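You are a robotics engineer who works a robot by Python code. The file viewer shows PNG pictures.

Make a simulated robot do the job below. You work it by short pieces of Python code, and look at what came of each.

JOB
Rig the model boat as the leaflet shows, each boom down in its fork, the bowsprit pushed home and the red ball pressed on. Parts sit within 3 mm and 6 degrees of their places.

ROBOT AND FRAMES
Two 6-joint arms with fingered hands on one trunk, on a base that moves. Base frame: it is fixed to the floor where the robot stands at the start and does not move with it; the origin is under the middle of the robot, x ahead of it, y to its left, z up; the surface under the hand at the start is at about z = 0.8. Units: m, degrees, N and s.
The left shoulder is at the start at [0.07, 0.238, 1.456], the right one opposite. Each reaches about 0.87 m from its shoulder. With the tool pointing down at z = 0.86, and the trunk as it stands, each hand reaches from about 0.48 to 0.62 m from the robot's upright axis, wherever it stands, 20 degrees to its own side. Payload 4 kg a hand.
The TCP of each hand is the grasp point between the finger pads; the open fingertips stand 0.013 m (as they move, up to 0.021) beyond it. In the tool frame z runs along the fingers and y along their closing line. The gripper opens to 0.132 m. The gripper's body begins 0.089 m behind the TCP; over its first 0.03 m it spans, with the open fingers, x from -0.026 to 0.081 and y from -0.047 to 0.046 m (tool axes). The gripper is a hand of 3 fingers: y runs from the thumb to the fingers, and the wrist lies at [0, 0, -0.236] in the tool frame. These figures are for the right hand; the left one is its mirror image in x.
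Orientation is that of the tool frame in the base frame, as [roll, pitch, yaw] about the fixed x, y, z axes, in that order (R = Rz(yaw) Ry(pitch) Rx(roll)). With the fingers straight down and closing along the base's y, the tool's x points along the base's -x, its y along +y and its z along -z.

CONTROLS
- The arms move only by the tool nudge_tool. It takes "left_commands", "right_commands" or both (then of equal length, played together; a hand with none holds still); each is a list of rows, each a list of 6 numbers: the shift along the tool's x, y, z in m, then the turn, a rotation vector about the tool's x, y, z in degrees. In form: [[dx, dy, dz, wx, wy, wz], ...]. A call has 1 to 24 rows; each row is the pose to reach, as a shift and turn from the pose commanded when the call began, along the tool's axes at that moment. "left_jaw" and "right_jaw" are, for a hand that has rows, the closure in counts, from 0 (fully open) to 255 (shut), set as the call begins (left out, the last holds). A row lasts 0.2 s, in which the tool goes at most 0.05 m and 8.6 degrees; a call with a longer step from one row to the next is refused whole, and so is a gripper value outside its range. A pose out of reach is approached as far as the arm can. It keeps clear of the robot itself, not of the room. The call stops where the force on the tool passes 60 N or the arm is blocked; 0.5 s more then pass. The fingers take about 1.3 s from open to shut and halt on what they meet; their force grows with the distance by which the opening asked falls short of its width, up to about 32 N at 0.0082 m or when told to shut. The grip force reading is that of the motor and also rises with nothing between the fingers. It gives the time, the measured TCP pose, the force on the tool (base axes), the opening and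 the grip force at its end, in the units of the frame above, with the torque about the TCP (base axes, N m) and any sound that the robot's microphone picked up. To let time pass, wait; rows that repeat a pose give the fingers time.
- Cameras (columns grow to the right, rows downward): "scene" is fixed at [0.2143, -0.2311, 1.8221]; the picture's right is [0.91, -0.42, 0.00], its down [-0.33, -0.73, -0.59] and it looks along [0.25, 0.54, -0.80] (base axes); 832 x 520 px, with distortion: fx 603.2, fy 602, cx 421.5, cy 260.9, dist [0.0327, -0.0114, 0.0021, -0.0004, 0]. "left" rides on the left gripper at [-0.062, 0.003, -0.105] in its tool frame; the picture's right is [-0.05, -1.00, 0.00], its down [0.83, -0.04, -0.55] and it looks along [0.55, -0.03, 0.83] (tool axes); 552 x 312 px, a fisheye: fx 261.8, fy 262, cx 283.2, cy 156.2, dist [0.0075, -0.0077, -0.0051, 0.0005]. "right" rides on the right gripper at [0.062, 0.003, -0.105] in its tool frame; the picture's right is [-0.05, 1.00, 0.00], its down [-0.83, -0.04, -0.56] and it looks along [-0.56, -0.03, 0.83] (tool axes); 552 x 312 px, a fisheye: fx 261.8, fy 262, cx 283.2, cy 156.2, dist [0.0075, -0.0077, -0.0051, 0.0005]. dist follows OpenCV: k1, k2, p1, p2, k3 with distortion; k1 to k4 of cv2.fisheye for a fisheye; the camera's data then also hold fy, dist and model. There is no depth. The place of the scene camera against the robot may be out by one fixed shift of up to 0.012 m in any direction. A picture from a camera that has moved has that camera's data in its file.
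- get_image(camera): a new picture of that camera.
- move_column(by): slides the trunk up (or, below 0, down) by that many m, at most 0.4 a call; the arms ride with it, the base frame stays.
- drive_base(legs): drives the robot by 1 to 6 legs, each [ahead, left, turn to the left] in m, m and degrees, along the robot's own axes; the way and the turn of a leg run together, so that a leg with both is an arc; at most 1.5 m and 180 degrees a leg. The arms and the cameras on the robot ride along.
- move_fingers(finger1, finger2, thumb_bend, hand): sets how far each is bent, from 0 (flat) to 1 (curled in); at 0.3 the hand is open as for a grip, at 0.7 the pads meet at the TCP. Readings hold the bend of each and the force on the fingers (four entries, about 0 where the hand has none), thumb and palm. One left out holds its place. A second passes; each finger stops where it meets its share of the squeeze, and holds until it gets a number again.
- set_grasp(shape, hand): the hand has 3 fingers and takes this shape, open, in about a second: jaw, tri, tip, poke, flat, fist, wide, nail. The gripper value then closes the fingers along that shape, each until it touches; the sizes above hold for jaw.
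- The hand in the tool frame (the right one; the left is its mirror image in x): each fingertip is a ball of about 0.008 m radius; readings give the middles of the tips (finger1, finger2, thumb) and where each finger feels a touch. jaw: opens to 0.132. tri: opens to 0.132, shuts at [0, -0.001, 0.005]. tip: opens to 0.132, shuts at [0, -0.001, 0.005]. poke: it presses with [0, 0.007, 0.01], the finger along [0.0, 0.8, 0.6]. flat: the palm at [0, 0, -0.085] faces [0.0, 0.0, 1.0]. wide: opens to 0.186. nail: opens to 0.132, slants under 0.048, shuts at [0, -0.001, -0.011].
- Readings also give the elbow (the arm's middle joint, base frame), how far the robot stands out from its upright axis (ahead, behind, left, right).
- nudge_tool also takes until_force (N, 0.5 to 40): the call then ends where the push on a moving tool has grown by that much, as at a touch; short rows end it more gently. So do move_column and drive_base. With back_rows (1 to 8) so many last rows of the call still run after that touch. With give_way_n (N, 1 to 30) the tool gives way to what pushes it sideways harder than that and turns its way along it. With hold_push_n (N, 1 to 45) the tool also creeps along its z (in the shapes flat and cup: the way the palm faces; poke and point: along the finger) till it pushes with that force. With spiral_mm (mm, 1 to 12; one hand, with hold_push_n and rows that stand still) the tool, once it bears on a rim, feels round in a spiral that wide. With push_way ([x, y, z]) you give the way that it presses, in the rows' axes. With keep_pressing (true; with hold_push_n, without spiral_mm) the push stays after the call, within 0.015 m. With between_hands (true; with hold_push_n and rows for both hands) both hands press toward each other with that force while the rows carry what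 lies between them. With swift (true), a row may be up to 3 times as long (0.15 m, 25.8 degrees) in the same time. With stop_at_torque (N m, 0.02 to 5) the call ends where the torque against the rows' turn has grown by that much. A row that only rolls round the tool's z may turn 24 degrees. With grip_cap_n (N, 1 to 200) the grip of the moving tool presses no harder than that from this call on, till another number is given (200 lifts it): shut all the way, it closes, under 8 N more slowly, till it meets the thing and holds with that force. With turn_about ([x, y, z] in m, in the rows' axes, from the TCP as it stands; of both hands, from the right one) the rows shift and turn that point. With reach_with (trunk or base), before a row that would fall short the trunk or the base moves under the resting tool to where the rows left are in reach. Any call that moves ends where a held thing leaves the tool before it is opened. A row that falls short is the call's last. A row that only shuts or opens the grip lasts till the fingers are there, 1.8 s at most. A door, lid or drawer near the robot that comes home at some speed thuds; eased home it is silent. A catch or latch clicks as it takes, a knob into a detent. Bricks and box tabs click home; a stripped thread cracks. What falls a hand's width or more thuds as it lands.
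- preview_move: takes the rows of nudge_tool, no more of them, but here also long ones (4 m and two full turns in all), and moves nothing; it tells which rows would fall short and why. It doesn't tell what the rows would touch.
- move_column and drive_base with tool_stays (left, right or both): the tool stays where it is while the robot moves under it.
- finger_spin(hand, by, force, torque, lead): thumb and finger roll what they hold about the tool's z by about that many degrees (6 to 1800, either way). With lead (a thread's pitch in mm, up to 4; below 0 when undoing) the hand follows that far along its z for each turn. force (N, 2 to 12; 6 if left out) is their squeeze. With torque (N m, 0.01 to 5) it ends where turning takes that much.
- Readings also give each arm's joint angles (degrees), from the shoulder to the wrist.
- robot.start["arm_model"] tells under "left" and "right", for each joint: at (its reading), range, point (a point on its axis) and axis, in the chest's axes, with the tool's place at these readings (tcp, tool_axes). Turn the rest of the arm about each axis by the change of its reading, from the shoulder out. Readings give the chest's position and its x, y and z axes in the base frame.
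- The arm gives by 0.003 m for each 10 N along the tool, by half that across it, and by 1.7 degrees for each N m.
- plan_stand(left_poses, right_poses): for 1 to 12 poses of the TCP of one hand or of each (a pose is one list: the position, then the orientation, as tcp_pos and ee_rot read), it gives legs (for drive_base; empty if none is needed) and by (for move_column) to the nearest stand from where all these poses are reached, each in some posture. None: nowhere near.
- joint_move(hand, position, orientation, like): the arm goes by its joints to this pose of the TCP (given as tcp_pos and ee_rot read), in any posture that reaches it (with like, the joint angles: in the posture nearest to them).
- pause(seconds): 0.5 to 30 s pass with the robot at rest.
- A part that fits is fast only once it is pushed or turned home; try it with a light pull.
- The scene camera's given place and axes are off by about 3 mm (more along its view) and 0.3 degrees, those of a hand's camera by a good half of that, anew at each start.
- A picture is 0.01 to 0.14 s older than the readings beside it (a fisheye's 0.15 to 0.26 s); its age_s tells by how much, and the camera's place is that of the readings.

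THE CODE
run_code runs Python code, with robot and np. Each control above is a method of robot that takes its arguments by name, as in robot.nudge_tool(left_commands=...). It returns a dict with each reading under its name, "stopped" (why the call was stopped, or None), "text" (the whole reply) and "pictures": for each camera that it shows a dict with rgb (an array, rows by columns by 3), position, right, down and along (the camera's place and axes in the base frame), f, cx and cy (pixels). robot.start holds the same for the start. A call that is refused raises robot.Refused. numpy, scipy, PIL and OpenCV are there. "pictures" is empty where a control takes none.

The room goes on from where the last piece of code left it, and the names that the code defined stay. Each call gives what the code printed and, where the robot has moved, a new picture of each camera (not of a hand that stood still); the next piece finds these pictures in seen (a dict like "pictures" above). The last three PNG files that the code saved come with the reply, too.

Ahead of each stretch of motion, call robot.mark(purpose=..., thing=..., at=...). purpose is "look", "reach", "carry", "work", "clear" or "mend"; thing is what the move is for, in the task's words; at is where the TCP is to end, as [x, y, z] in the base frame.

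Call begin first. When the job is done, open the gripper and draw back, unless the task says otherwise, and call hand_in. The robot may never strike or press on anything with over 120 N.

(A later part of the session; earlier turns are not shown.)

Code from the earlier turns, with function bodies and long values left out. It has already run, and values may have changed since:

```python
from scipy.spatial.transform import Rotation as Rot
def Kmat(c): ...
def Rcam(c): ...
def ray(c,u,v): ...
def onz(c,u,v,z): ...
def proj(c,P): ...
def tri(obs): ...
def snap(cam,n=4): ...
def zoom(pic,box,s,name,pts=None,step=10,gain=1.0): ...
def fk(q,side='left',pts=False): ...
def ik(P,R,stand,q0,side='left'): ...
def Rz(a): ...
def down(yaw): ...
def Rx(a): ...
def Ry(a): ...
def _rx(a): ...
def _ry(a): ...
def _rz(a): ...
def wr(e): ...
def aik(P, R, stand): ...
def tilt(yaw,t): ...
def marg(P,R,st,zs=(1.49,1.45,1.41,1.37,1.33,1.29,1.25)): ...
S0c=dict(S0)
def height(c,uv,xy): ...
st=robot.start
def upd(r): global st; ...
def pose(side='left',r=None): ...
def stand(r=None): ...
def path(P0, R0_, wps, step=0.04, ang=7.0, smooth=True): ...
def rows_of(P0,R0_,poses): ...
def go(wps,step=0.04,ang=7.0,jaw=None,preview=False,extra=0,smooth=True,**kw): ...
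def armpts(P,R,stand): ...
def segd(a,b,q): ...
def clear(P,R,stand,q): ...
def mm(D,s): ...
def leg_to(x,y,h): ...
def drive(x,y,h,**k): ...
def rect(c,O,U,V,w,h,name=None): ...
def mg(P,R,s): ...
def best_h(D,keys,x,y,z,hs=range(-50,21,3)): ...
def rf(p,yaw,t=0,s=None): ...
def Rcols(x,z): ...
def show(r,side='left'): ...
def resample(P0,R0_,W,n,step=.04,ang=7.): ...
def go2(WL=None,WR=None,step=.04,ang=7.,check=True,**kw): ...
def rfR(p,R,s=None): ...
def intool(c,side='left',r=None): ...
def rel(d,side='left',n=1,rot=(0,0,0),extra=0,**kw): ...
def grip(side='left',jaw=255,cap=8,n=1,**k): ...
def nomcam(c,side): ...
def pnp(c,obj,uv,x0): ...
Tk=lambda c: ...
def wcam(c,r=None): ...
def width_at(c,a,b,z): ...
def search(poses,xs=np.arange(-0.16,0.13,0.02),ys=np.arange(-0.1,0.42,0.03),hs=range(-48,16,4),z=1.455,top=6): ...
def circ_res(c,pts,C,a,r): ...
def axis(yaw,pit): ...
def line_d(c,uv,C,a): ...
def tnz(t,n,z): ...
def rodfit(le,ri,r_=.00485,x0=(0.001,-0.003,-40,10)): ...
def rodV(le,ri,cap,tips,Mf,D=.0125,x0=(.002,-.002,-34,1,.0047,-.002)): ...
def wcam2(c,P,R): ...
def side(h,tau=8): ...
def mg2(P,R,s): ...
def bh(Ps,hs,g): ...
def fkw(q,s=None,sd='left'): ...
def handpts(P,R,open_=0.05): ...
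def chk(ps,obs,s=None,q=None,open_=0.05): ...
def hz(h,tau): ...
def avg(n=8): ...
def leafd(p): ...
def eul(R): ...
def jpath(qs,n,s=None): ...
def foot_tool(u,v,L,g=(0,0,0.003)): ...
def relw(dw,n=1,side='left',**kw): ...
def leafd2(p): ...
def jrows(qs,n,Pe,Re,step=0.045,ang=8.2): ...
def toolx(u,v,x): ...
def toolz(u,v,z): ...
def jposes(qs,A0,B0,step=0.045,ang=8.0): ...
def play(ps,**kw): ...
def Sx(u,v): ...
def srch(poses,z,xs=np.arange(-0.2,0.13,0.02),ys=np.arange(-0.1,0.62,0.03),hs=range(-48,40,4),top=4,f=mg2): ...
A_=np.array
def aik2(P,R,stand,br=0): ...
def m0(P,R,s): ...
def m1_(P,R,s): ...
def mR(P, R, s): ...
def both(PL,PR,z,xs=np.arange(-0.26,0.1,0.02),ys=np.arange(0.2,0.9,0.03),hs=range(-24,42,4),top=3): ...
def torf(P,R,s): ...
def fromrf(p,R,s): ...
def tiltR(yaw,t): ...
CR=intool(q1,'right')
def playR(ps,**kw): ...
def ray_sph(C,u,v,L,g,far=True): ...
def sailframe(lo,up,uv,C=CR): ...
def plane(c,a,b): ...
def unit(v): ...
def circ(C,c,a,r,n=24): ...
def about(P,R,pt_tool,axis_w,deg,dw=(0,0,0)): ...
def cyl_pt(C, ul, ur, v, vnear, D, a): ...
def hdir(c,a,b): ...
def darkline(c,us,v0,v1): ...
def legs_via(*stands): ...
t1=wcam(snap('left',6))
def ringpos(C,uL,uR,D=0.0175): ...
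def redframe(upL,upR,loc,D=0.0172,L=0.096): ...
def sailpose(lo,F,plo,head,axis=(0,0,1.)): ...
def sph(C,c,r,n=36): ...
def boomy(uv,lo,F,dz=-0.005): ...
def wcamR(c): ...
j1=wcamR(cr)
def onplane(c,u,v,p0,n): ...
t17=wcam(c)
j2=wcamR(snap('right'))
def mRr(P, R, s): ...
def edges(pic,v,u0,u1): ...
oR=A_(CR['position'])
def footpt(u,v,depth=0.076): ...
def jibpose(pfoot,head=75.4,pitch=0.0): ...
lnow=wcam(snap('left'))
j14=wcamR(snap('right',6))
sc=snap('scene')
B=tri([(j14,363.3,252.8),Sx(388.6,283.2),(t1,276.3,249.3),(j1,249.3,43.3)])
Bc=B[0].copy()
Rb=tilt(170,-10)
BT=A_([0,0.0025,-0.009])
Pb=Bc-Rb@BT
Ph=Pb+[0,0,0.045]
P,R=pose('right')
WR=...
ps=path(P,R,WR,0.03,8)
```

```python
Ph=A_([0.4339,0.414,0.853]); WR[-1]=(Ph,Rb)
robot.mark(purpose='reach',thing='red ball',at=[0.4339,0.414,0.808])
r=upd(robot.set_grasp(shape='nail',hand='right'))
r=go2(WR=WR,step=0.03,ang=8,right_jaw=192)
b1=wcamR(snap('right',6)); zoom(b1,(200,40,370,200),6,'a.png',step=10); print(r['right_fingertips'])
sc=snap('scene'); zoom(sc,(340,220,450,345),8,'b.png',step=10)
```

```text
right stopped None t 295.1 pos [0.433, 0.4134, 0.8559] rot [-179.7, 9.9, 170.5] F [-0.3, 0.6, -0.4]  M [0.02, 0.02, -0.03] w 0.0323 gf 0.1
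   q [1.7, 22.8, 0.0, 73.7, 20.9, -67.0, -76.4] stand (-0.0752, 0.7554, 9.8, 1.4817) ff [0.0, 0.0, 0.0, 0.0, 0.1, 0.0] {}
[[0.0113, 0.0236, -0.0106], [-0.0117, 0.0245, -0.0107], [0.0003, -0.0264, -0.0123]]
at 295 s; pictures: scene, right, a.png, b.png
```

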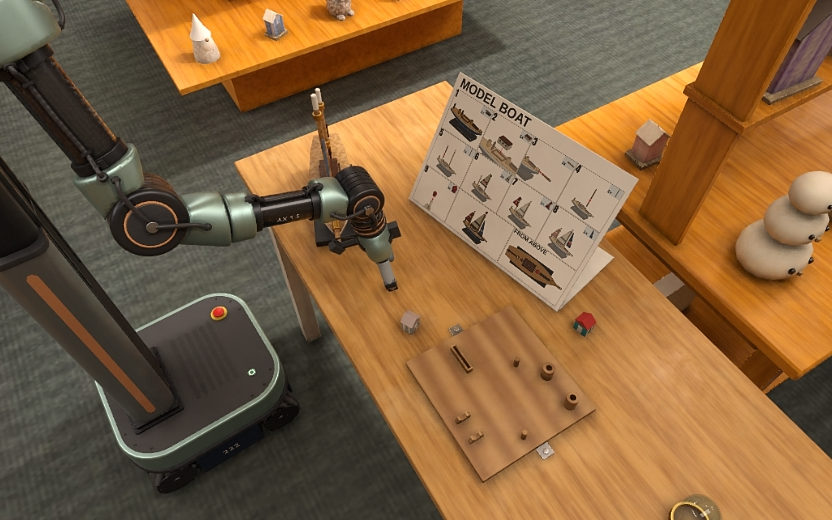

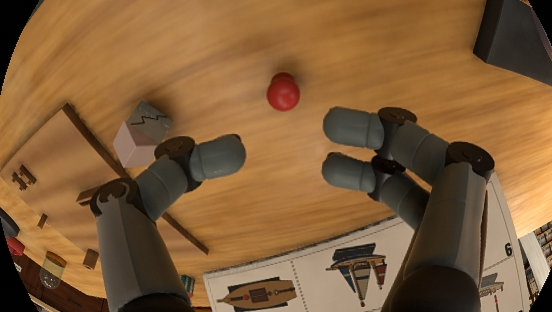

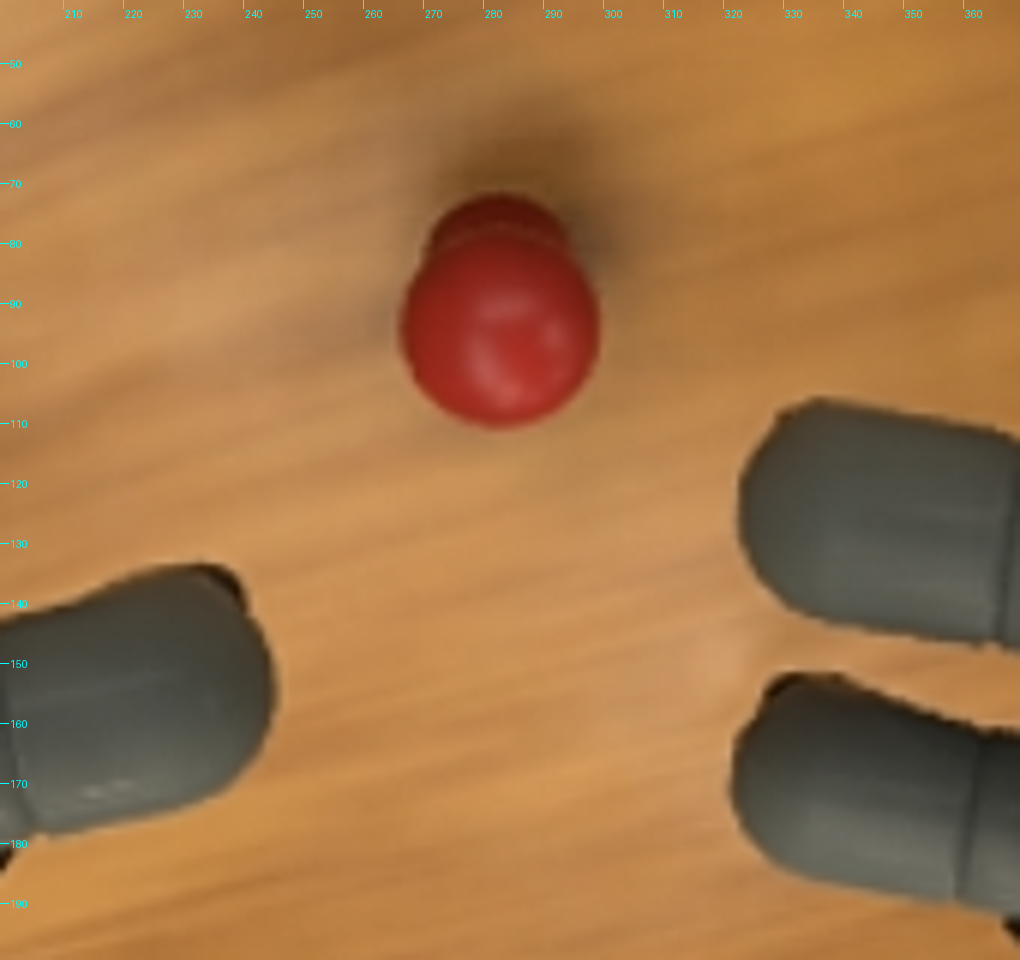

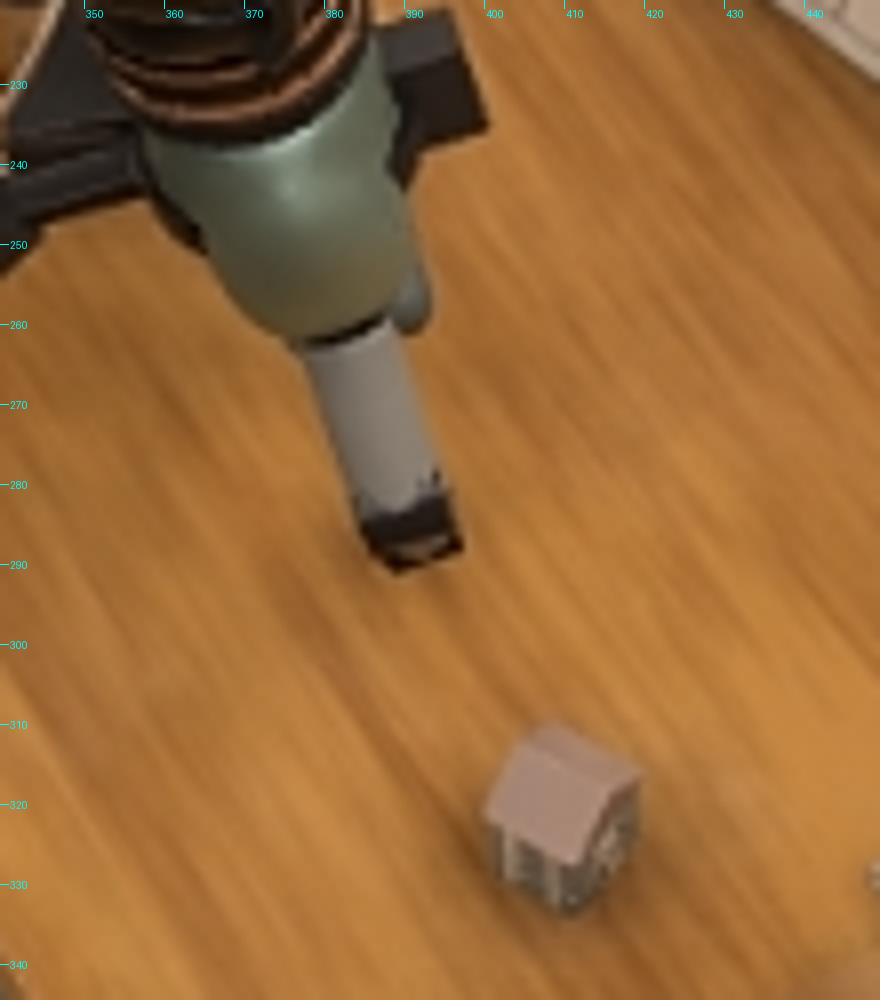

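```python
P,R=pose('right')
for D in (0.019,0.020,0.021): print(D,ringpos(b1,(266.1,94.6),(299.6,94.6),D))
Bt=tri([(b1,282.8,94.7),(j14,363.4,252.5)]); print(Bt,tri([(b1,282.8,94.7),Sx(388.6,283.2)]))
Bc=ringpos(b1,(266.1,94.6),(299.6,94.6),0.020)
tips=[A_(t) for t in st['right_fingertips']]
pts_=[sph(CR,t,0.008) for t in tips]+[sph(b1,Bc,0.010)]
for h in (0.017,):
    pts_.append(circ(b1,Bc-[0,0,h],A_([0,0,1.]),0.008,36))
zoom(b1,(200,50,370,200),6,'a.png',step=10,pts=np.vstack(pts_))
print('ball in tool',R.T@(Bc-P))
```

```text
0.019 [0.428  0.4126 0.8177]
0.02 [0.4319 0.4118 0.8109]
0.021 [0.4357 0.4109 0.804 ]
(array([0.4379, 0.4126, 0.7978]), [array([ 3.2, -2.5]), array([1.3, 1.4])]) (array([0.4319, 0.4125, 0.8138]), [array([1.4, 2.1]), array([-0.4,  0.6])])
ball in tool [ 0.0086 -0.0016  0.0442]
at 295 s; pictures: a.png
```

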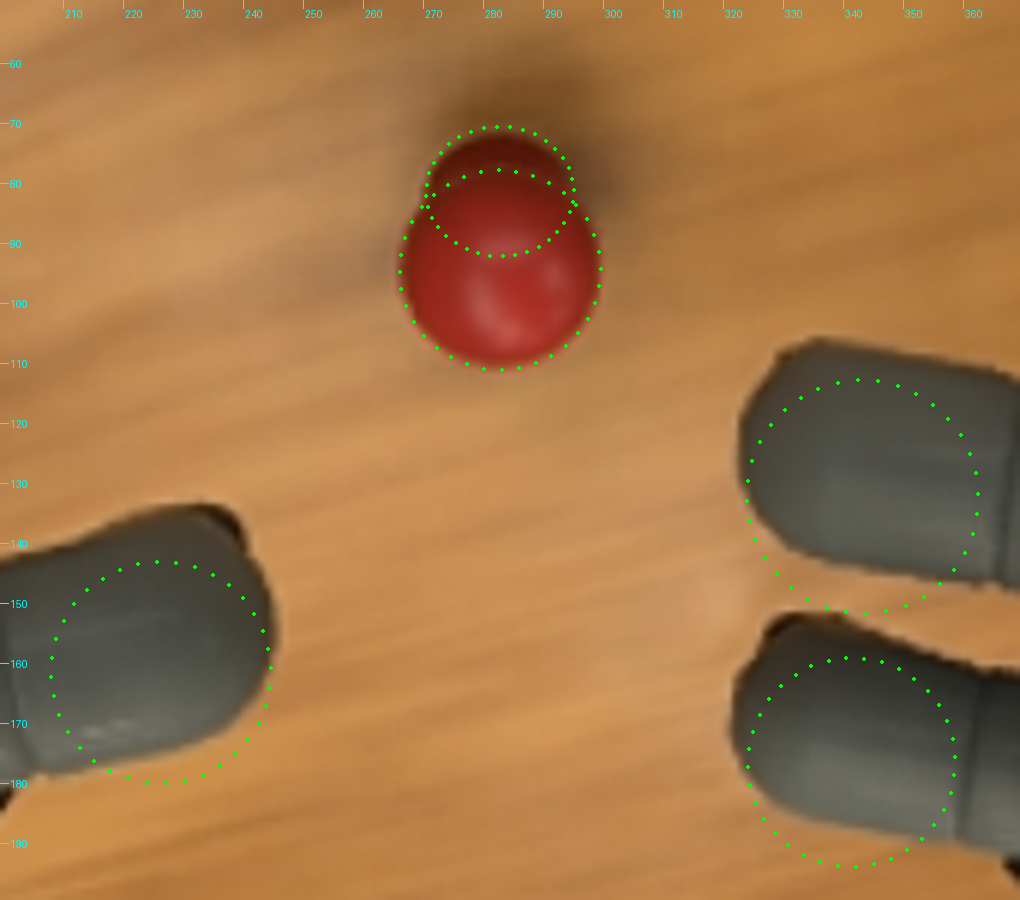

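```python
P,R=pose('right')
Bc=ringpos(b1,(266.1,94.6),(299.6,94.6),0.0196); BTc=A_([0.0024,0.0018,-0.0075])
Pg=Bc-R@BTc+[0,0,0.002]; print(Bc,Pg)
r=go2(WR=[(Pg+[0,0,0.02],R),(Pg,R)],step=0.012,until_force=3)
b2=wcamR(snap('right',6)); zoom(b2,(200,70,370,220),6,'a.png',step=10); print(r['right_fingertips'])
```

```text
[0.4303 0.4121 0.8136] [0.4336 0.4097 0.8086]
right stopped None t 297.4 pos [0.4352, 0.4109, 0.8045] rot [-179.9, 9.9, 170.3] F [-0.4, 0.2, -0.6]  M [0.0, -0.03, -0.02] w 0.0323 gf 0.1
   q [6.3, 19.9, 0.0, 59.2, 19.6, -57.5, -80.6] stand (-0.0752, 0.7554, 9.8, 1.4817) ff [0.1, 0.0, 0.0, 0.0, 0.0, 0.0] {}
[[0.0113, 0.0236, -0.0106], [-0.0117, 0.0245, -0.0107], [0.0003, -0.0264, -0.0123]]
at 297 s; pictures: scene, right, a.png
```

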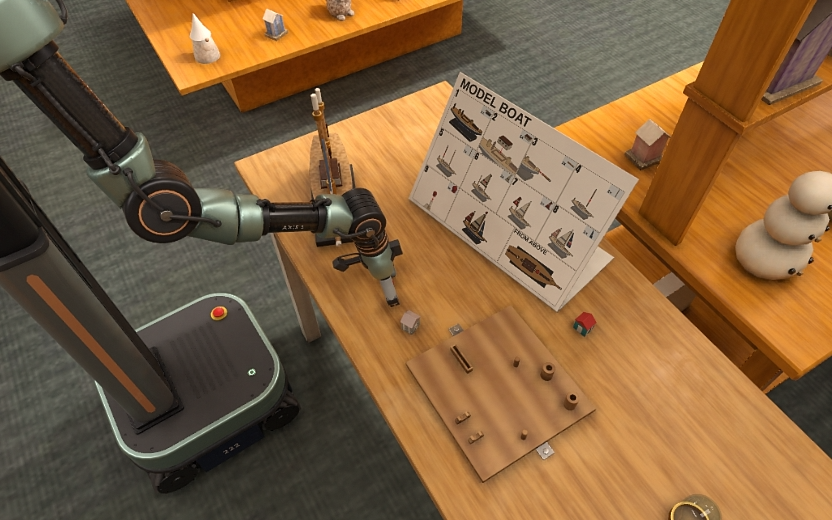

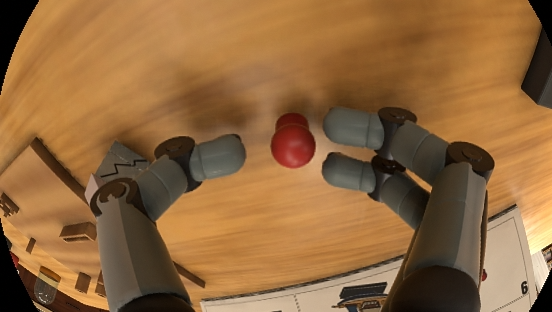

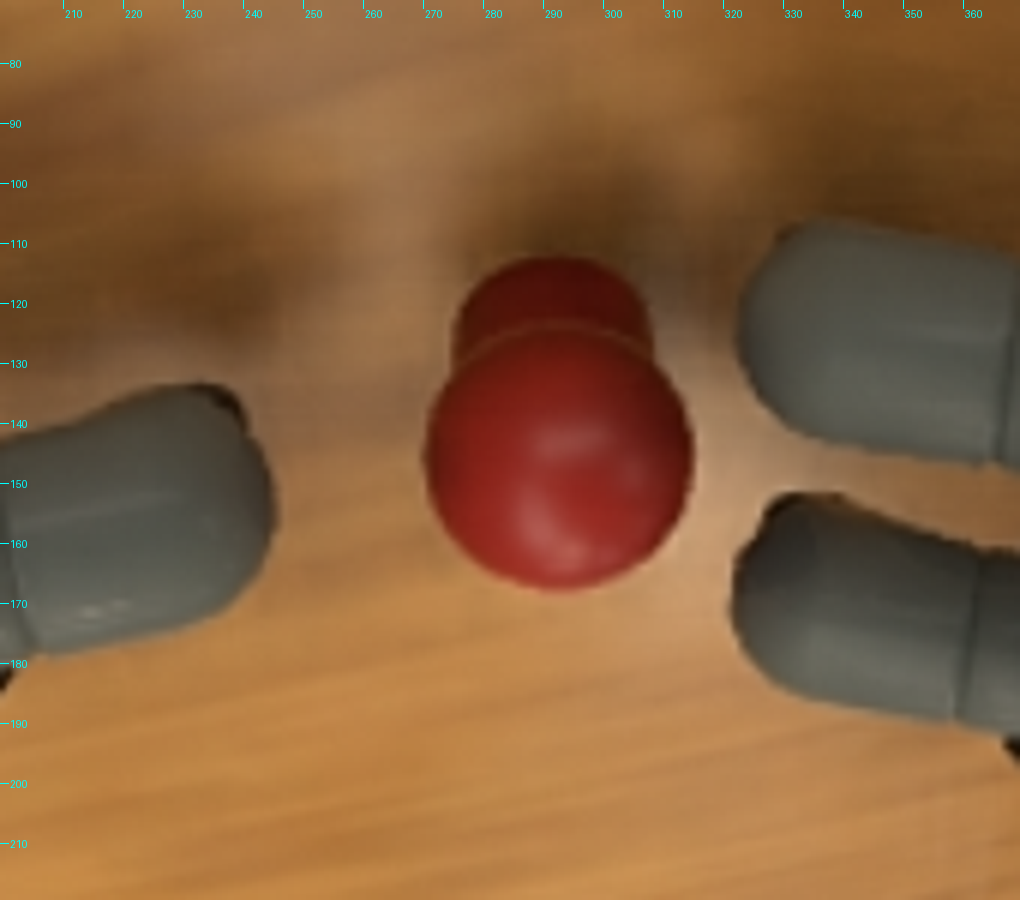

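```python
P,R=pose('right')
for D in (0.019,0.0195,0.020,0.0205): print(D,ringpos(b1,(266.1,94.6),(299.6,94.6),D),ringpos(b2,(270.2,145.6),(315.3,145.6),D),'tool',ringpos(CR,(270.2,145.6),(315.3,145.6),D))
print(tri([(b1,282.8,94.7),(b2,292.7,145.6)]))
# visual fingertip middles in the same camera frame
for uv,t in zip([(342,125.3),(339.5,170),(227.3,155.3)],st['right_fingertips']):
    d=ray(CR,*uv); L=np.linalg.norm(A_(t)-oR); print(oR+d*L,t)
b2b=ringpos(b2,(270.2,145.6),(315.3,145.6),0.020)
pts_=[sph(b2,b2b,0.010),circ(b2,b2b-[0,0,0.0155],A_([0,0,1.]),0.008,36)]
zoom(b2,(255,100,330,175),12,'a.png',step=10,pts=np.vstack(pts_),gain=1.6)
```

```text
0.019 [0.428  0.4126 0.8177] [0.4288 0.4146 0.8131] tool [ 0.0053  0.0026 -0.0097]
0.0195 [0.4299 0.4122 0.8143] [0.4307 0.4143 0.8109] tool [ 0.0038  0.0026 -0.0072]
0.02 [0.4319 0.4118 0.8109] [0.4326 0.414  0.8087] tool [ 0.0023  0.0026 -0.0047]
0.0205 [0.4338 0.4114 0.8074] [0.4345 0.4137 0.8066] tool [ 0.0008  0.0026 -0.0022]
(array([0.4341, 0.4125, 0.8071]), [array([ 2. , -0.4]), array([-2.7,  0.5])])
[ 0.0138  0.0232 -0.0092] [0.0113, 0.0236, -0.0106]
[-0.0094  0.0237 -0.0087] [-0.0117, 0.0245, -0.0107]
[ 0.0025 -0.0259 -0.0107] [0.0003, -0.0264, -0.0123]
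at 297 s; pictures: a.png
```

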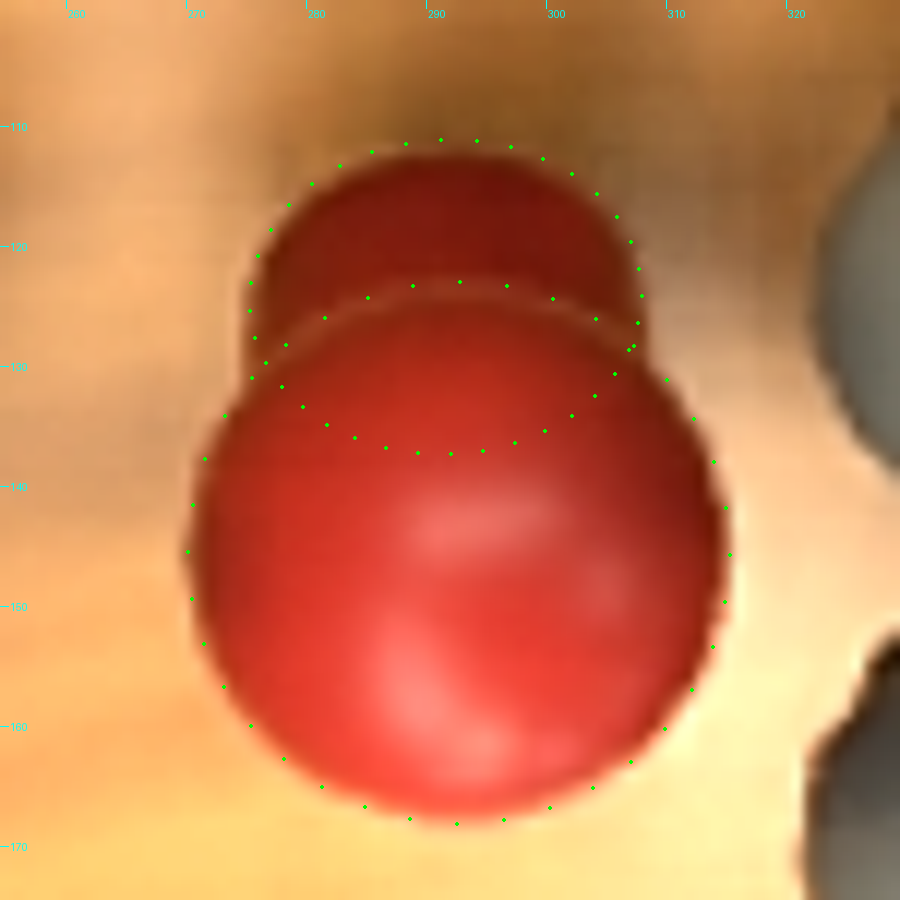

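```python
r=rel([0,0.0006,0.003],'right',n=2,until_force=3)
b3=wcamR(snap('right',4)); zoom(b3,(230,90,350,200),8,'a.png',step=10,gain=1.3)
def ballfit(pic,c0,r0):
    a=pic['rgb'].astype(float); red=a[...,0]/(a[...,1]+8)
    return red
```

```text
right stopped None t 298.3 pos [0.4364, 0.4121, 0.803] rot [-179.9, 9.9, 170.3] F [0.8, 0.0, -0.1]  M [-0.02, 0.0, 0.01] w 0.0323 gf 0.1
   q [6.8, 19.6, 0.0, 58.2, 19.4, -57.0, -80.8] stand (-0.0752, 0.7554, 9.8, 1.4817) ff [0.0, 0.0, 0.0, 0.0, 0.0, 0.0] {}
at 298 s; pictures: scene, a.png
```

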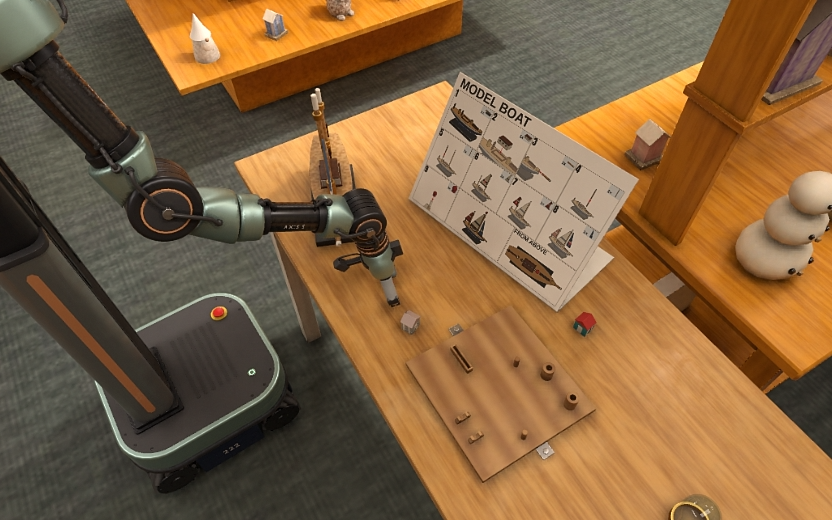

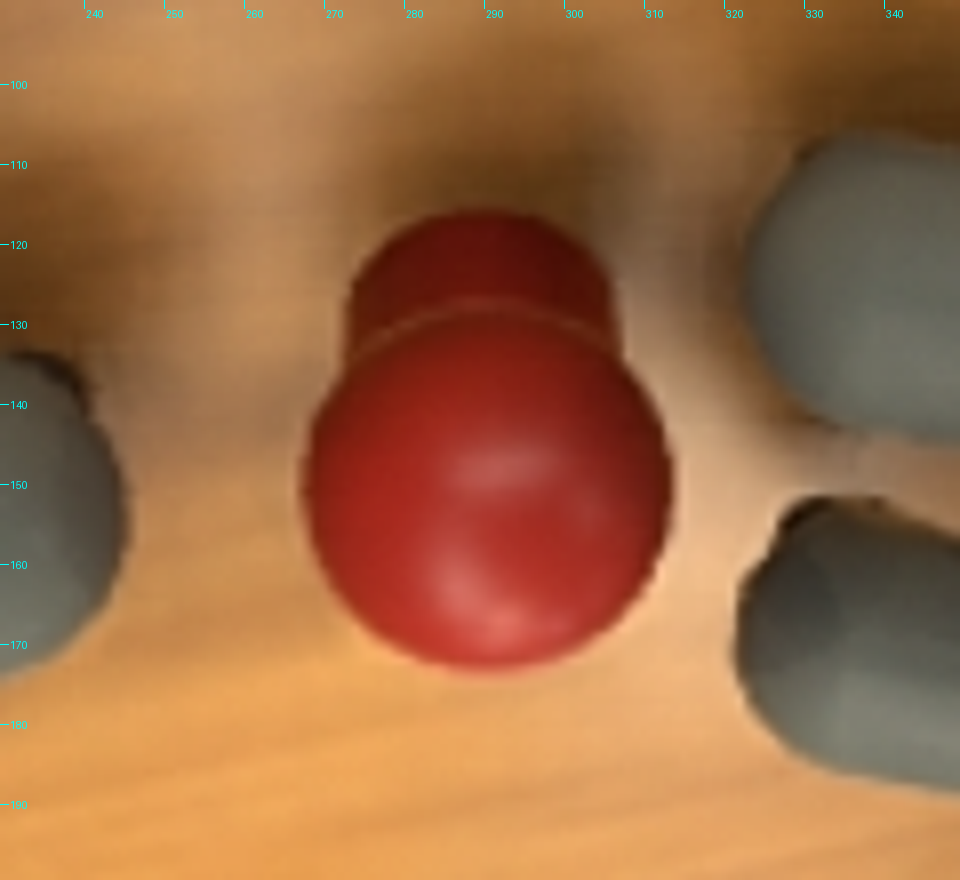

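```python
print(ringpos(CR,(267.2,150.4),(313.7,150.4),0.020))
r=grip('right',255,9); print(r['right_touch'])
b4=wcamR(snap('right',4)); zoom(b4,(230,90,350,200),8,'a.png',step=10,gain=1.3)
```

```text
[ 0.0024  0.0015 -0.0088]
right stopped None t 300.2 pos [0.4361, 0.412, 0.803] rot [-179.8, 9.9, 170.3] F [-1.2, 0.3, -0.2] [-0.08, 0.27, 0.26] M [-0.02, 0.03, 0.01] w 0.0094 gf 9.2
   q [6.7, 19.6, 0.0, 58.2, 19.3, -57.1, -80.8] stand (-0.0752, 0.7554, 9.8, 1.4817) ff [3.3, 4.0, 0.0, 0.0, 7.4, 0.0] {'right_touch': [[0.0069, 0.0066, -0.0113], [-0.0073, 0.007, -0.012], [0.0003, -0.009, -0.0129]]}
   tips [[0.0124, 0.0111, -0.0109], [-0.0115, 0.0126, -0.0113], [0.0003, -0.016, -0.0117]]
[[0.0069, 0.0066, -0.0113], [-0.0073, 0.007, -0.012], [0.0003, -0.009, -0.0129]]
at 300 s; pictures: scene, right, a.png
```

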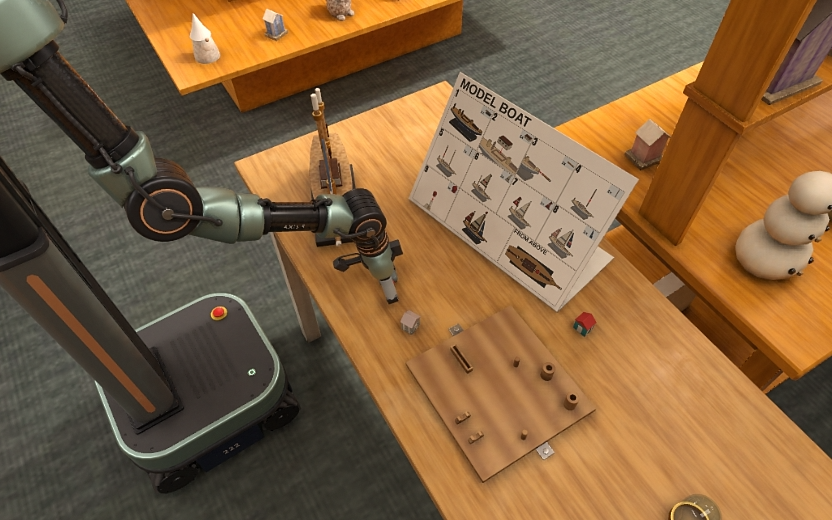

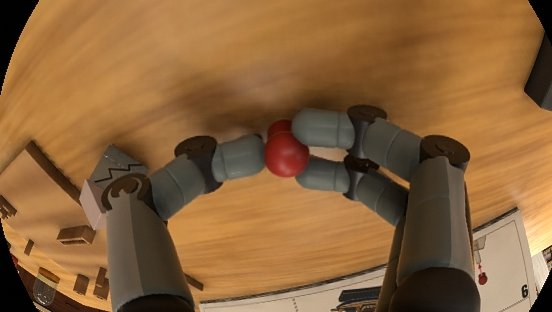

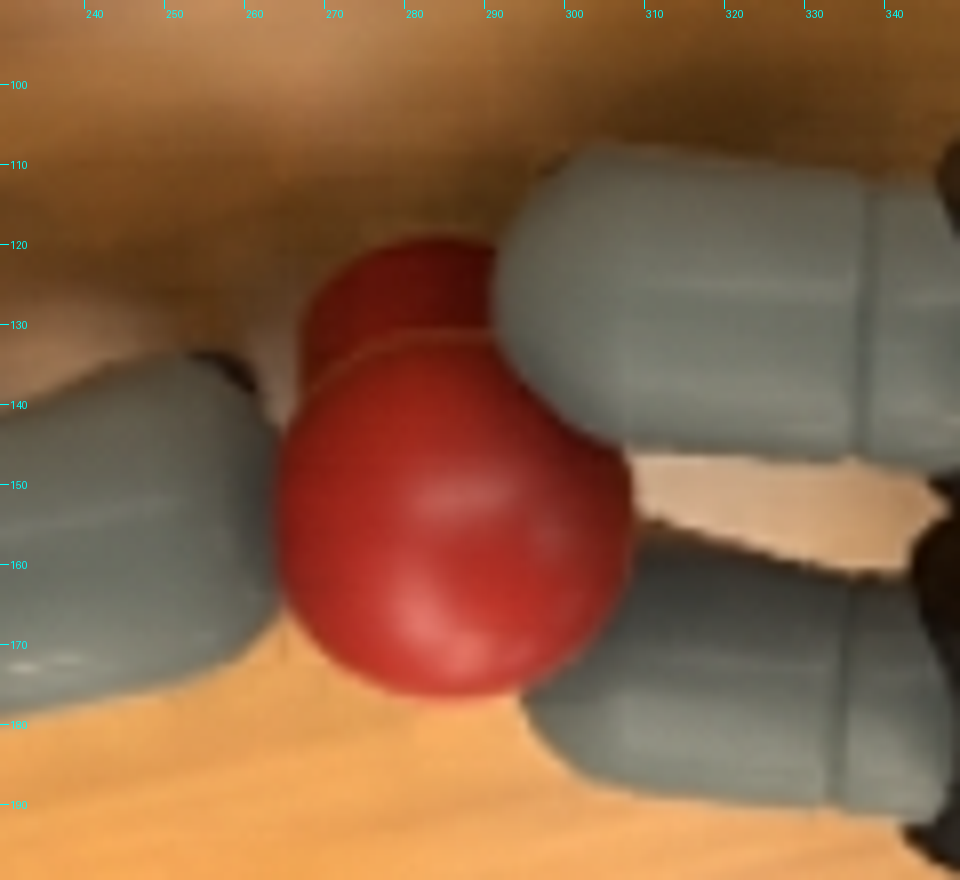

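```python
g=robot.get_image(camera='right'); print([k for k in g.keys()][:40])
from scipy.ndimage import map_coordinates
def fitball(pic,c0,r0,angs):
    a=pic['rgb'].astype(float); red=(a[...,0]-1.9*a[...,1])/(a[...,0]+10); pts=[]
    for t in np.radians(angs):
        rr=np.linspace(r0-4,r0+4,81); v=map_coordinates(red,[c0[1]+rr*np.sin(t),c0[0]+rr*np.cos(t)],order=1)
        mid=(v[:10].mean()+v[-10:].mean())/2; i=np.argmax(v<mid); pts.append([c0[0]+rr[i]*np.cos(t),c0[1]+rr[i]*np.sin(t)])
    p=A_(pts); A=np.c_[2*p,np.ones(len(p))]; s=np.linalg.lstsq(A,(p**2).sum(1),rcond=None)[0]; return s[:2].round(2),round(np.sqrt(s[2]+s[0]**2+s[1]**2),2)
AN=list(range(-10,4,4))+list(range(70,150,5))+list(range(212,226,4))
print(fitball(b3,(290.4,150.4),23.2,AN),fitball(b4,(285.5,153.7),23.2,AN))
T_=[]
for i in range(3):
    r=upd(robot.pause(seconds=0.8)); T_.append(r['right_touch']); bb=snap('right',3); print(r['time_s'],r['right_touch'],r['right_fingertips'],r['right_mean force'],fitball(bb,(285.5,153.7),23.2,AN))
print(np.mean(T_,0))
b5=wcamR(bb); zoom(b5,(230,90,350,200),8,'a.png',step=10,gain=1.3)
```

```text
['stopped', 'text', 'taken', 'pictures']
(array([290.46, 150.41]), np.float64(23.13)) (array([285.57, 153.61]), np.float64(23.44))
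301.0 [[0.0065, 0.0069, -0.0111], [-0.008, 0.0073, -0.0123], [-0.0012, -0.008, -0.0132]] [[0.0124, 0.0111, -0.0109], [-0.0115, 0.0126, -0.0113], [0.0003, -0.016, -0.0117]] [0.0, -0.04, 0.07] (array([285.54, 153.35]), np.float64(23.4))
301.8 [[0.0076, 0.007, -0.0112], [-0.0078, 0.0069, -0.0125], [-0.0006, -0.0083, -0.0126]] [[0.0124, 0.0111, -0.0109], [-0.0115, 0.0126, -0.0113], [0.0003, -0.016, -0.0117]] [-0.21, -0.12, -0.24] (array([285.54, 153.34]), np.float64(23.42))
302.6 [[0.0069, 0.0067, -0.0106], [-0.0085, 0.007, -0.0123], [-0.0007, -0.0087, -0.0131]] [[0.0124, 0.0111, -0.0109], [-0.0115, 0.0126, -0.0113], [0.0003, -0.016, -0.0117]] [0.0, 0.09, -0.12] (array([285.53, 153.34]), np.float64(23.4))
[[ 0.007   0.0069 -0.011 ]
 [-0.0081  0.0071 -0.0124]
 [-0.0008 -0.0083 -0.013 ]]
at 303 s; pictures: scene, a.png
```

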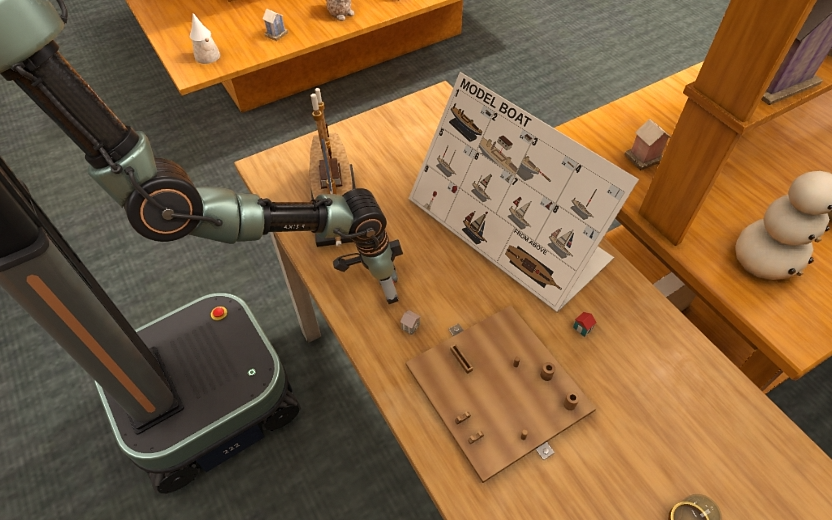

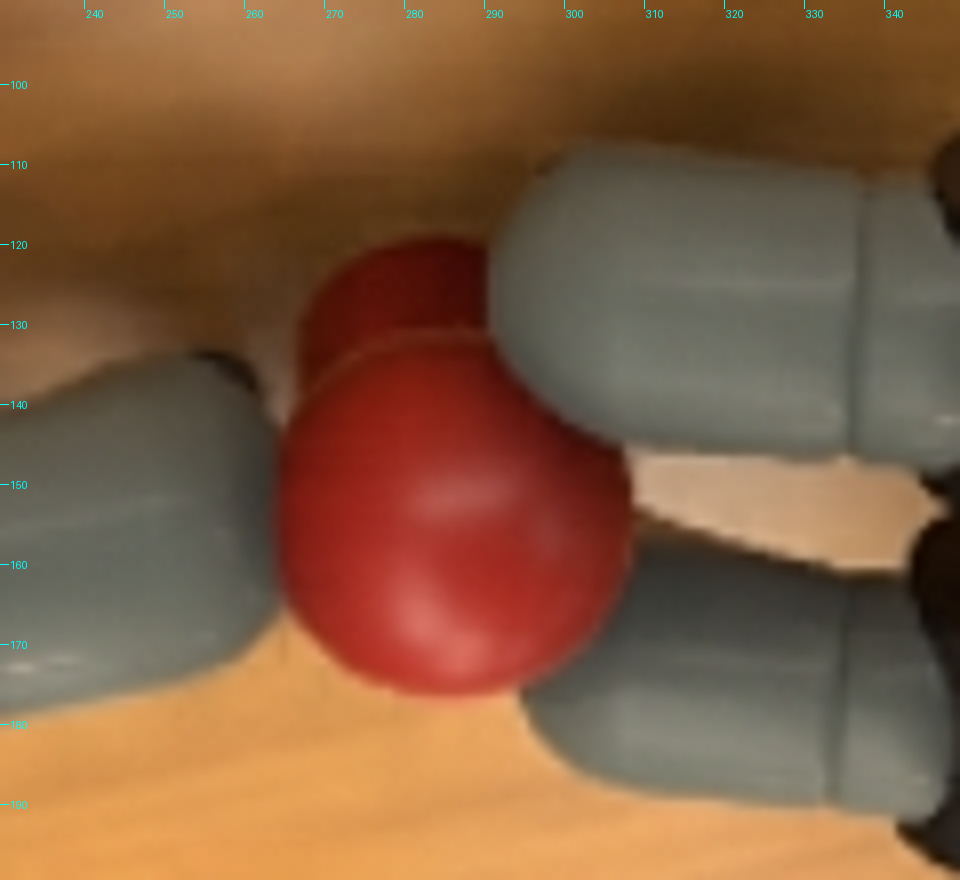

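```python
S=stand(); MS=(-0.085,0.85,19.0,S[3]); P,R=pose('right')
axT=R.T@A_([0,0,-1.]); print('neck axis in tool',axT)
Rm=Rz(-150-170.3)@R; Pm=A_([0.398,0.637,1.158])
print([round(mRr(Pm+[0,0,dz],Rm,MS)) for dz in(0,-0.02,-0.04)])
pc,Rc=torf(Pm,Rm,MS); Pc,Rcw=fromrf(pc,Rc,S); print(pc,Pc,'left ends',fromrf(*torf(*pose('left'),S),MS)[0])
robot.mark(purpose='carry',thing='red ball',at=[0.398,0.637,1.13])
Rmid=Rz(12)@R
r=go2(WR=[(P+[0,0,0.035],R),(A_([0.425,0.418,0.95]),Rmid),(Pc,Rcw)],step=0.03,ang=6)
bb=snap('right',3); print(r['right_touch'],fitball(bb,(285.5,153.7),23.2,AN))
if r['stopped'] is None and abs(r['right_width']-0.0094)<0.0015:
    r=upd(robot.drive_base(legs=[leg_to(*MS[:3])])); show(r,'right')
    b6=wcamR(snap('right',6)); zoom(b6,(220,30,350,200),5.5,'a.png',step=10,gain=1.2); print(r['right_touch'])
    s6_=snap('scene',6); zoom(s6_,(280,50,350,130),11,'b.png',step=5)
```

```text
neck axis in tool [0.1719 0.0034 0.9851]
[14, 15, 16]
[ 0.3873 -0.3586 -0.3237] [0.3675 0.4679 1.158 ] left ends [0.1527 1.3578 1.0848]
right stopped None t 305.7 pos [0.3671, 0.4682, 1.1592] rot [-179.5, 10.0, -159.2] F [0.3, -0.2, 0.6]  M [-0.01, 0.02, 0.01] w 0.0091 gf 8.9
   q [-8.9, 69.7, 0.0, 131.4, 63.7, -87.6, -62.7] stand (-0.0752, 0.7554, 9.8, 1.4818) ff [3.5, 4.6, 0.1, 0.0, 7.1, 0.0] {'right_touch': [[0.007, 0.0065, -0.0096], [-0.0091, 0.0071, -0.0135], [-0.001, -0.0103, -0.0138]]}
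[[0.007, 0.0065, -0.0096], [-0.0091, 0.0071, -0.0135], [-0.001, -0.0103, -0.0138]] (array([283.68, 154.71]), np.float64(23.13))
right stopped None t 307.4 pos [0.3964, 0.6427, 1.1593] rot [-179.5, 10.0, -149.9] F [0.7, 0.0, 0.5]  M [-0.01, -0.03, 0.03] w 0.0092 gf 8.7
   q [-8.9, 69.9, 0.0, 131.4, 64.0, -87.4, -62.6] stand (-0.083, 0.8471, 18.9, 1.482) ff [3.6, 4.8, 0.1, 0.0, 7.3, 0.0] {'right_touch': [[0.0066, 0.0063, -0.0113], [-0.0077, 0.0073, -0.0134], [-0.001, -0.0097, -0.0128]]}
[[0.0066, 0.0063, -0.0113], [-0.0077, 0.0073, -0.0134], [-0.001, -0.0097, -0.0128]]
at 307 s; pictures: scene, right, left, a.png, b.png
```

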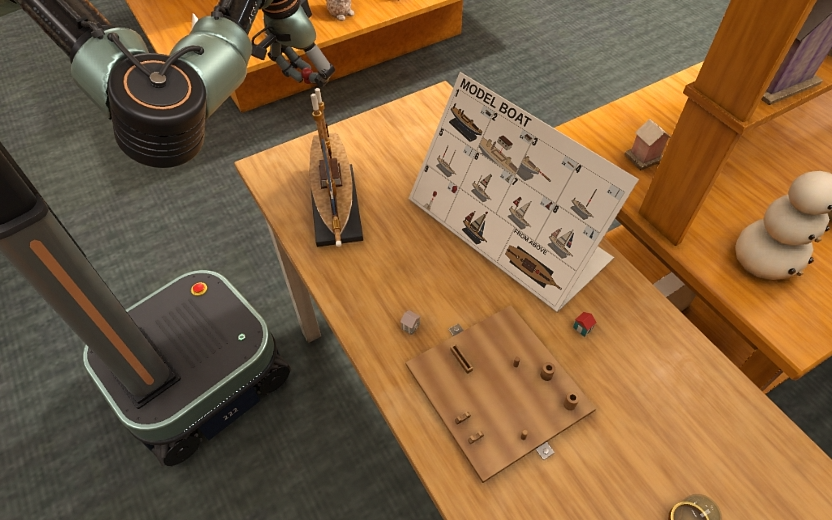

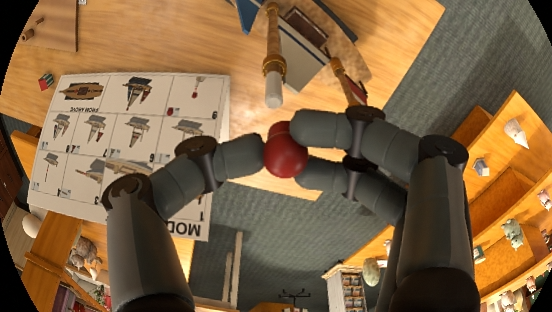

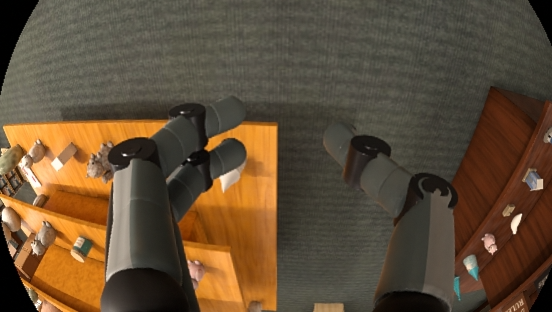

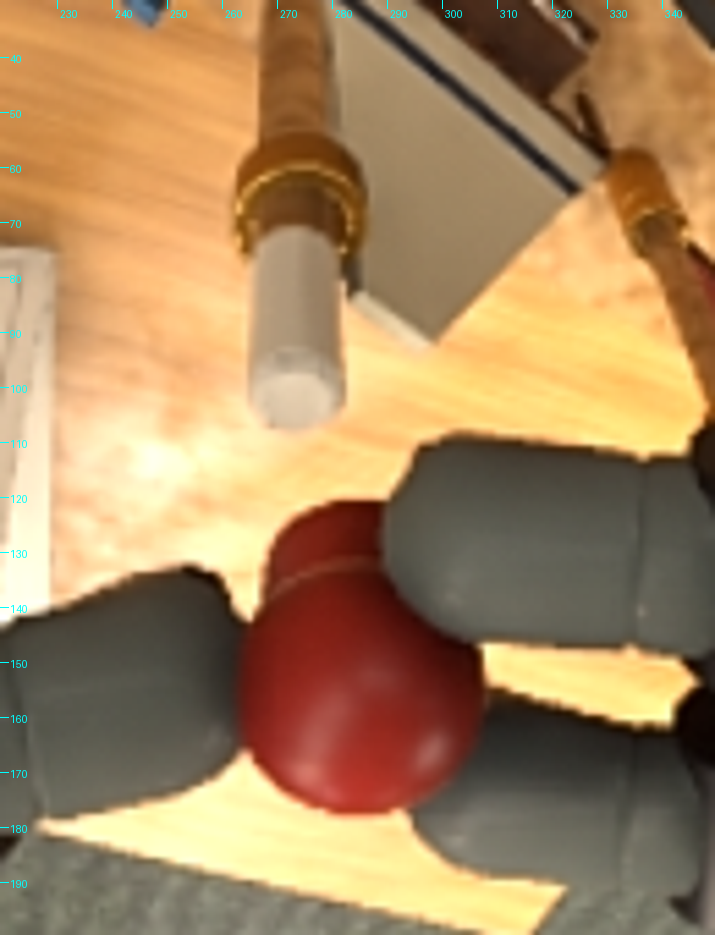

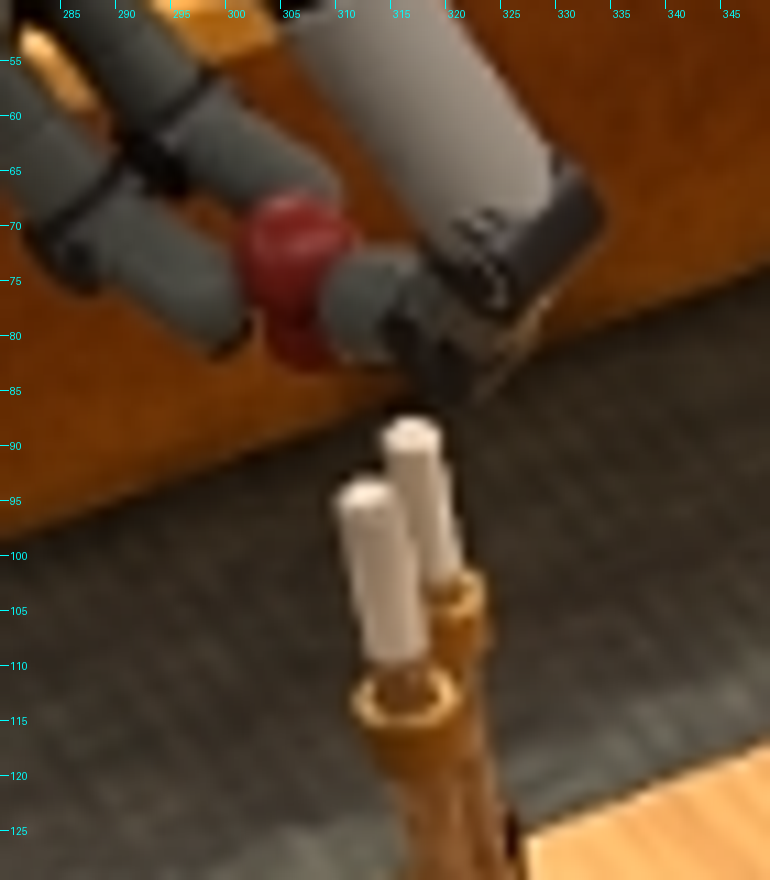

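```python
P,R=pose('right')
c,rr=fitball(b6,(284,154.5),23.2,AN); print(c,rr)
bt=ringpos(CR,(c[0]-23.3,c[1]),(c[0]+23.3,c[1]),0.020); Bw=P+R@bt; print('ball tool',bt,'world',Bw)
Bt=tri([(b6,*c),Sx(306.4,72.3)]); Mt=tri([(b6,273.6,102.2),Sx(312.7,94.4)]); print(Bt,Mt,Mt[0]-Bt[0],sep='\n')
print('mast by size',ringpos(b6,(264.8,100.5),(282.5,100.5),0.010))
print('scene px of hand-cam ball',proj(S0c,Bw)-[2.5,4.5])
ax=A_([0,0,-1.])
pts_=[sph(b6,Bw,0.010),circ(b6,Bw+ax*0.015,ax,0.008,36),circ(b6,Mt[0],ax,0.0036,24),circ(b6,Mt[0]+ax*0.0014,ax,0.005,24),circ(b6,Mt[0]+ax*0.03,ax,0.005,24)]
zoom(b6,(250,60,320,185),8,'a.png',step=10,pts=np.vstack(pts_),gain=1.2)
zoom(s6_,(296,62,322,102),24,'b.png',step=2,gain=1.2)
```

```text
[284.5  154.98] 22.92
ball tool [ 0.001  -0.0011 -0.01  ] world [0.3946 0.6404 1.169 ]
(array([0.391 , 0.6387, 1.1772]), [array([0.3, 6.8]), array([-0.6,  1.5])])
(array([0.3942, 0.6337, 1.1349]), [array([-0.5,  3.1]), array([-0.6,  0.7])])
[ 0.0032 -0.005  -0.0423]
mast by size [0.3977 0.6353 1.1237]
scene px of hand-cam ball [308.198   76.6854]
at 307 s; pictures: a.png, b.png
```

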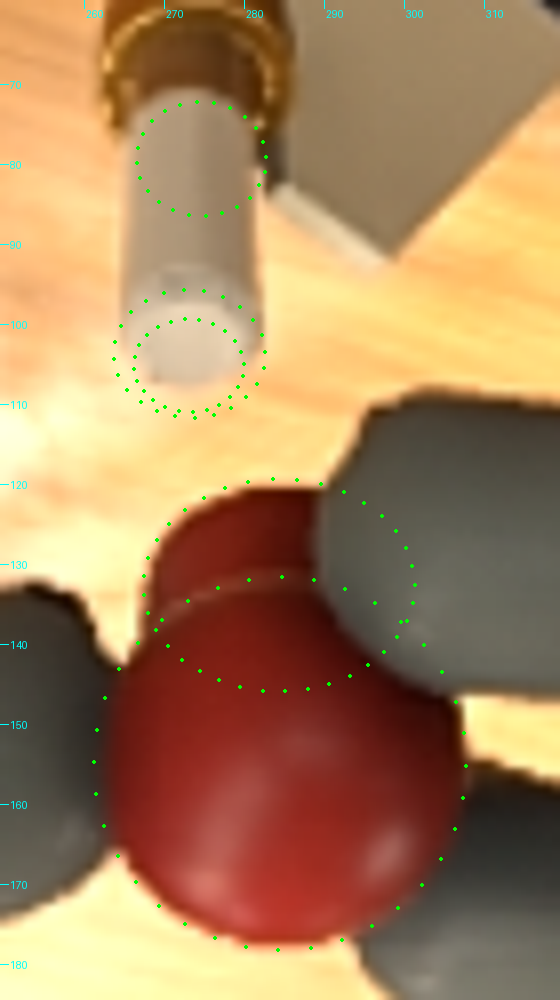

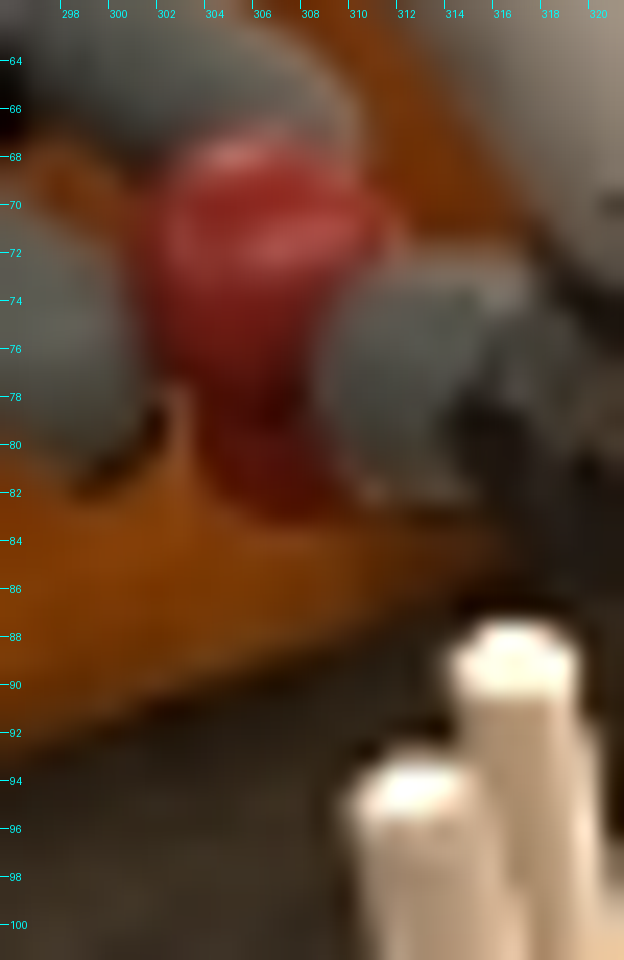

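```python
off=proj(S0c,Bw)-A_([306.5,72.6]); print(off)
Mt=tri([(b6,273.6,102.2),(S0c,312.7+off[0],94.4+off[1])]); print(Mt,Mt[0]-Bw)
for z in (1.124,1.127,1.130): print(z,onz(b6,273.6,102.2,z)-Bw, proj(S0c,onz(b6,273.6,102.2,z))-off)
# mast lean from its sides in the hand camera and the socket
print('ring',onz(b6,274,68,1.085),'tops',Mt[0])
```

```text
[4.198  8.5854]
(array([0.3976, 0.6353, 1.1253]), [array([ 0. , -0.3]), array([ 0.1, -0.1])]) [ 0.0031 -0.0051 -0.0437]
1.124 [ 0.004  -0.0047 -0.045 ] [313.2749  94.6603]
1.127 [ 0.0023 -0.0055 -0.042 ] [312.2516  93.8012]
1.13 [ 0.0006 -0.0062 -0.039 ] [311.222   92.9369]
ring [0.3957 0.6332 1.085 ] tops [0.3976 0.6353 1.1253]
at 307 s; pictures: none, as the robot has not moved
```

```python
P,R=pose('right'); d=A_([0.0031,-0.0051,0])
r=playR([(P+d*0.7+[0,0,-0.008],R),(P+d+[0,0,-0.016],R),(P+d+[0,0,-0.023],R)],until_force=2)
b7=wcamR(snap('right',6)); s7_=snap('scene',8); print(r['right_touch'])
zoom(b7,(250,70,320,185),8,'a.png',step=5,gain=1.2); zoom(s7_,(298,72,324,112),24,'b.png',step=2,gain=1.2)
```

```text
right stopped None t 308.9 pos [0.3986, 0.6332, 1.1354] rot [-179.8, 10.0, -149.9] F [-0.3, -0.5, 0.0]  M [0.05, 0.01, 0.01] w 0.0092 gf 9.1
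   q [-10.9, 66.1, 0.0, 129.1, 60.1, -86.9, -65.8] stand (-0.0829, 0.8466, 18.8, 1.4819) ff [3.6, 4.8, 0.0, 0.0, 7.2, 0.0] {'right_touch': [[0.007, 0.0061, -0.0113], [-0.0086, 0.0067, -0.013], [-0.0004, -0.0086, -0.0131]]}
[[0.007, 0.0061, -0.0113], [-0.0086, 0.0067, -0.013], [-0.0004, -0.0086, -0.0131]]
at 309 s; pictures: scene, right, left, a.png, b.png
```

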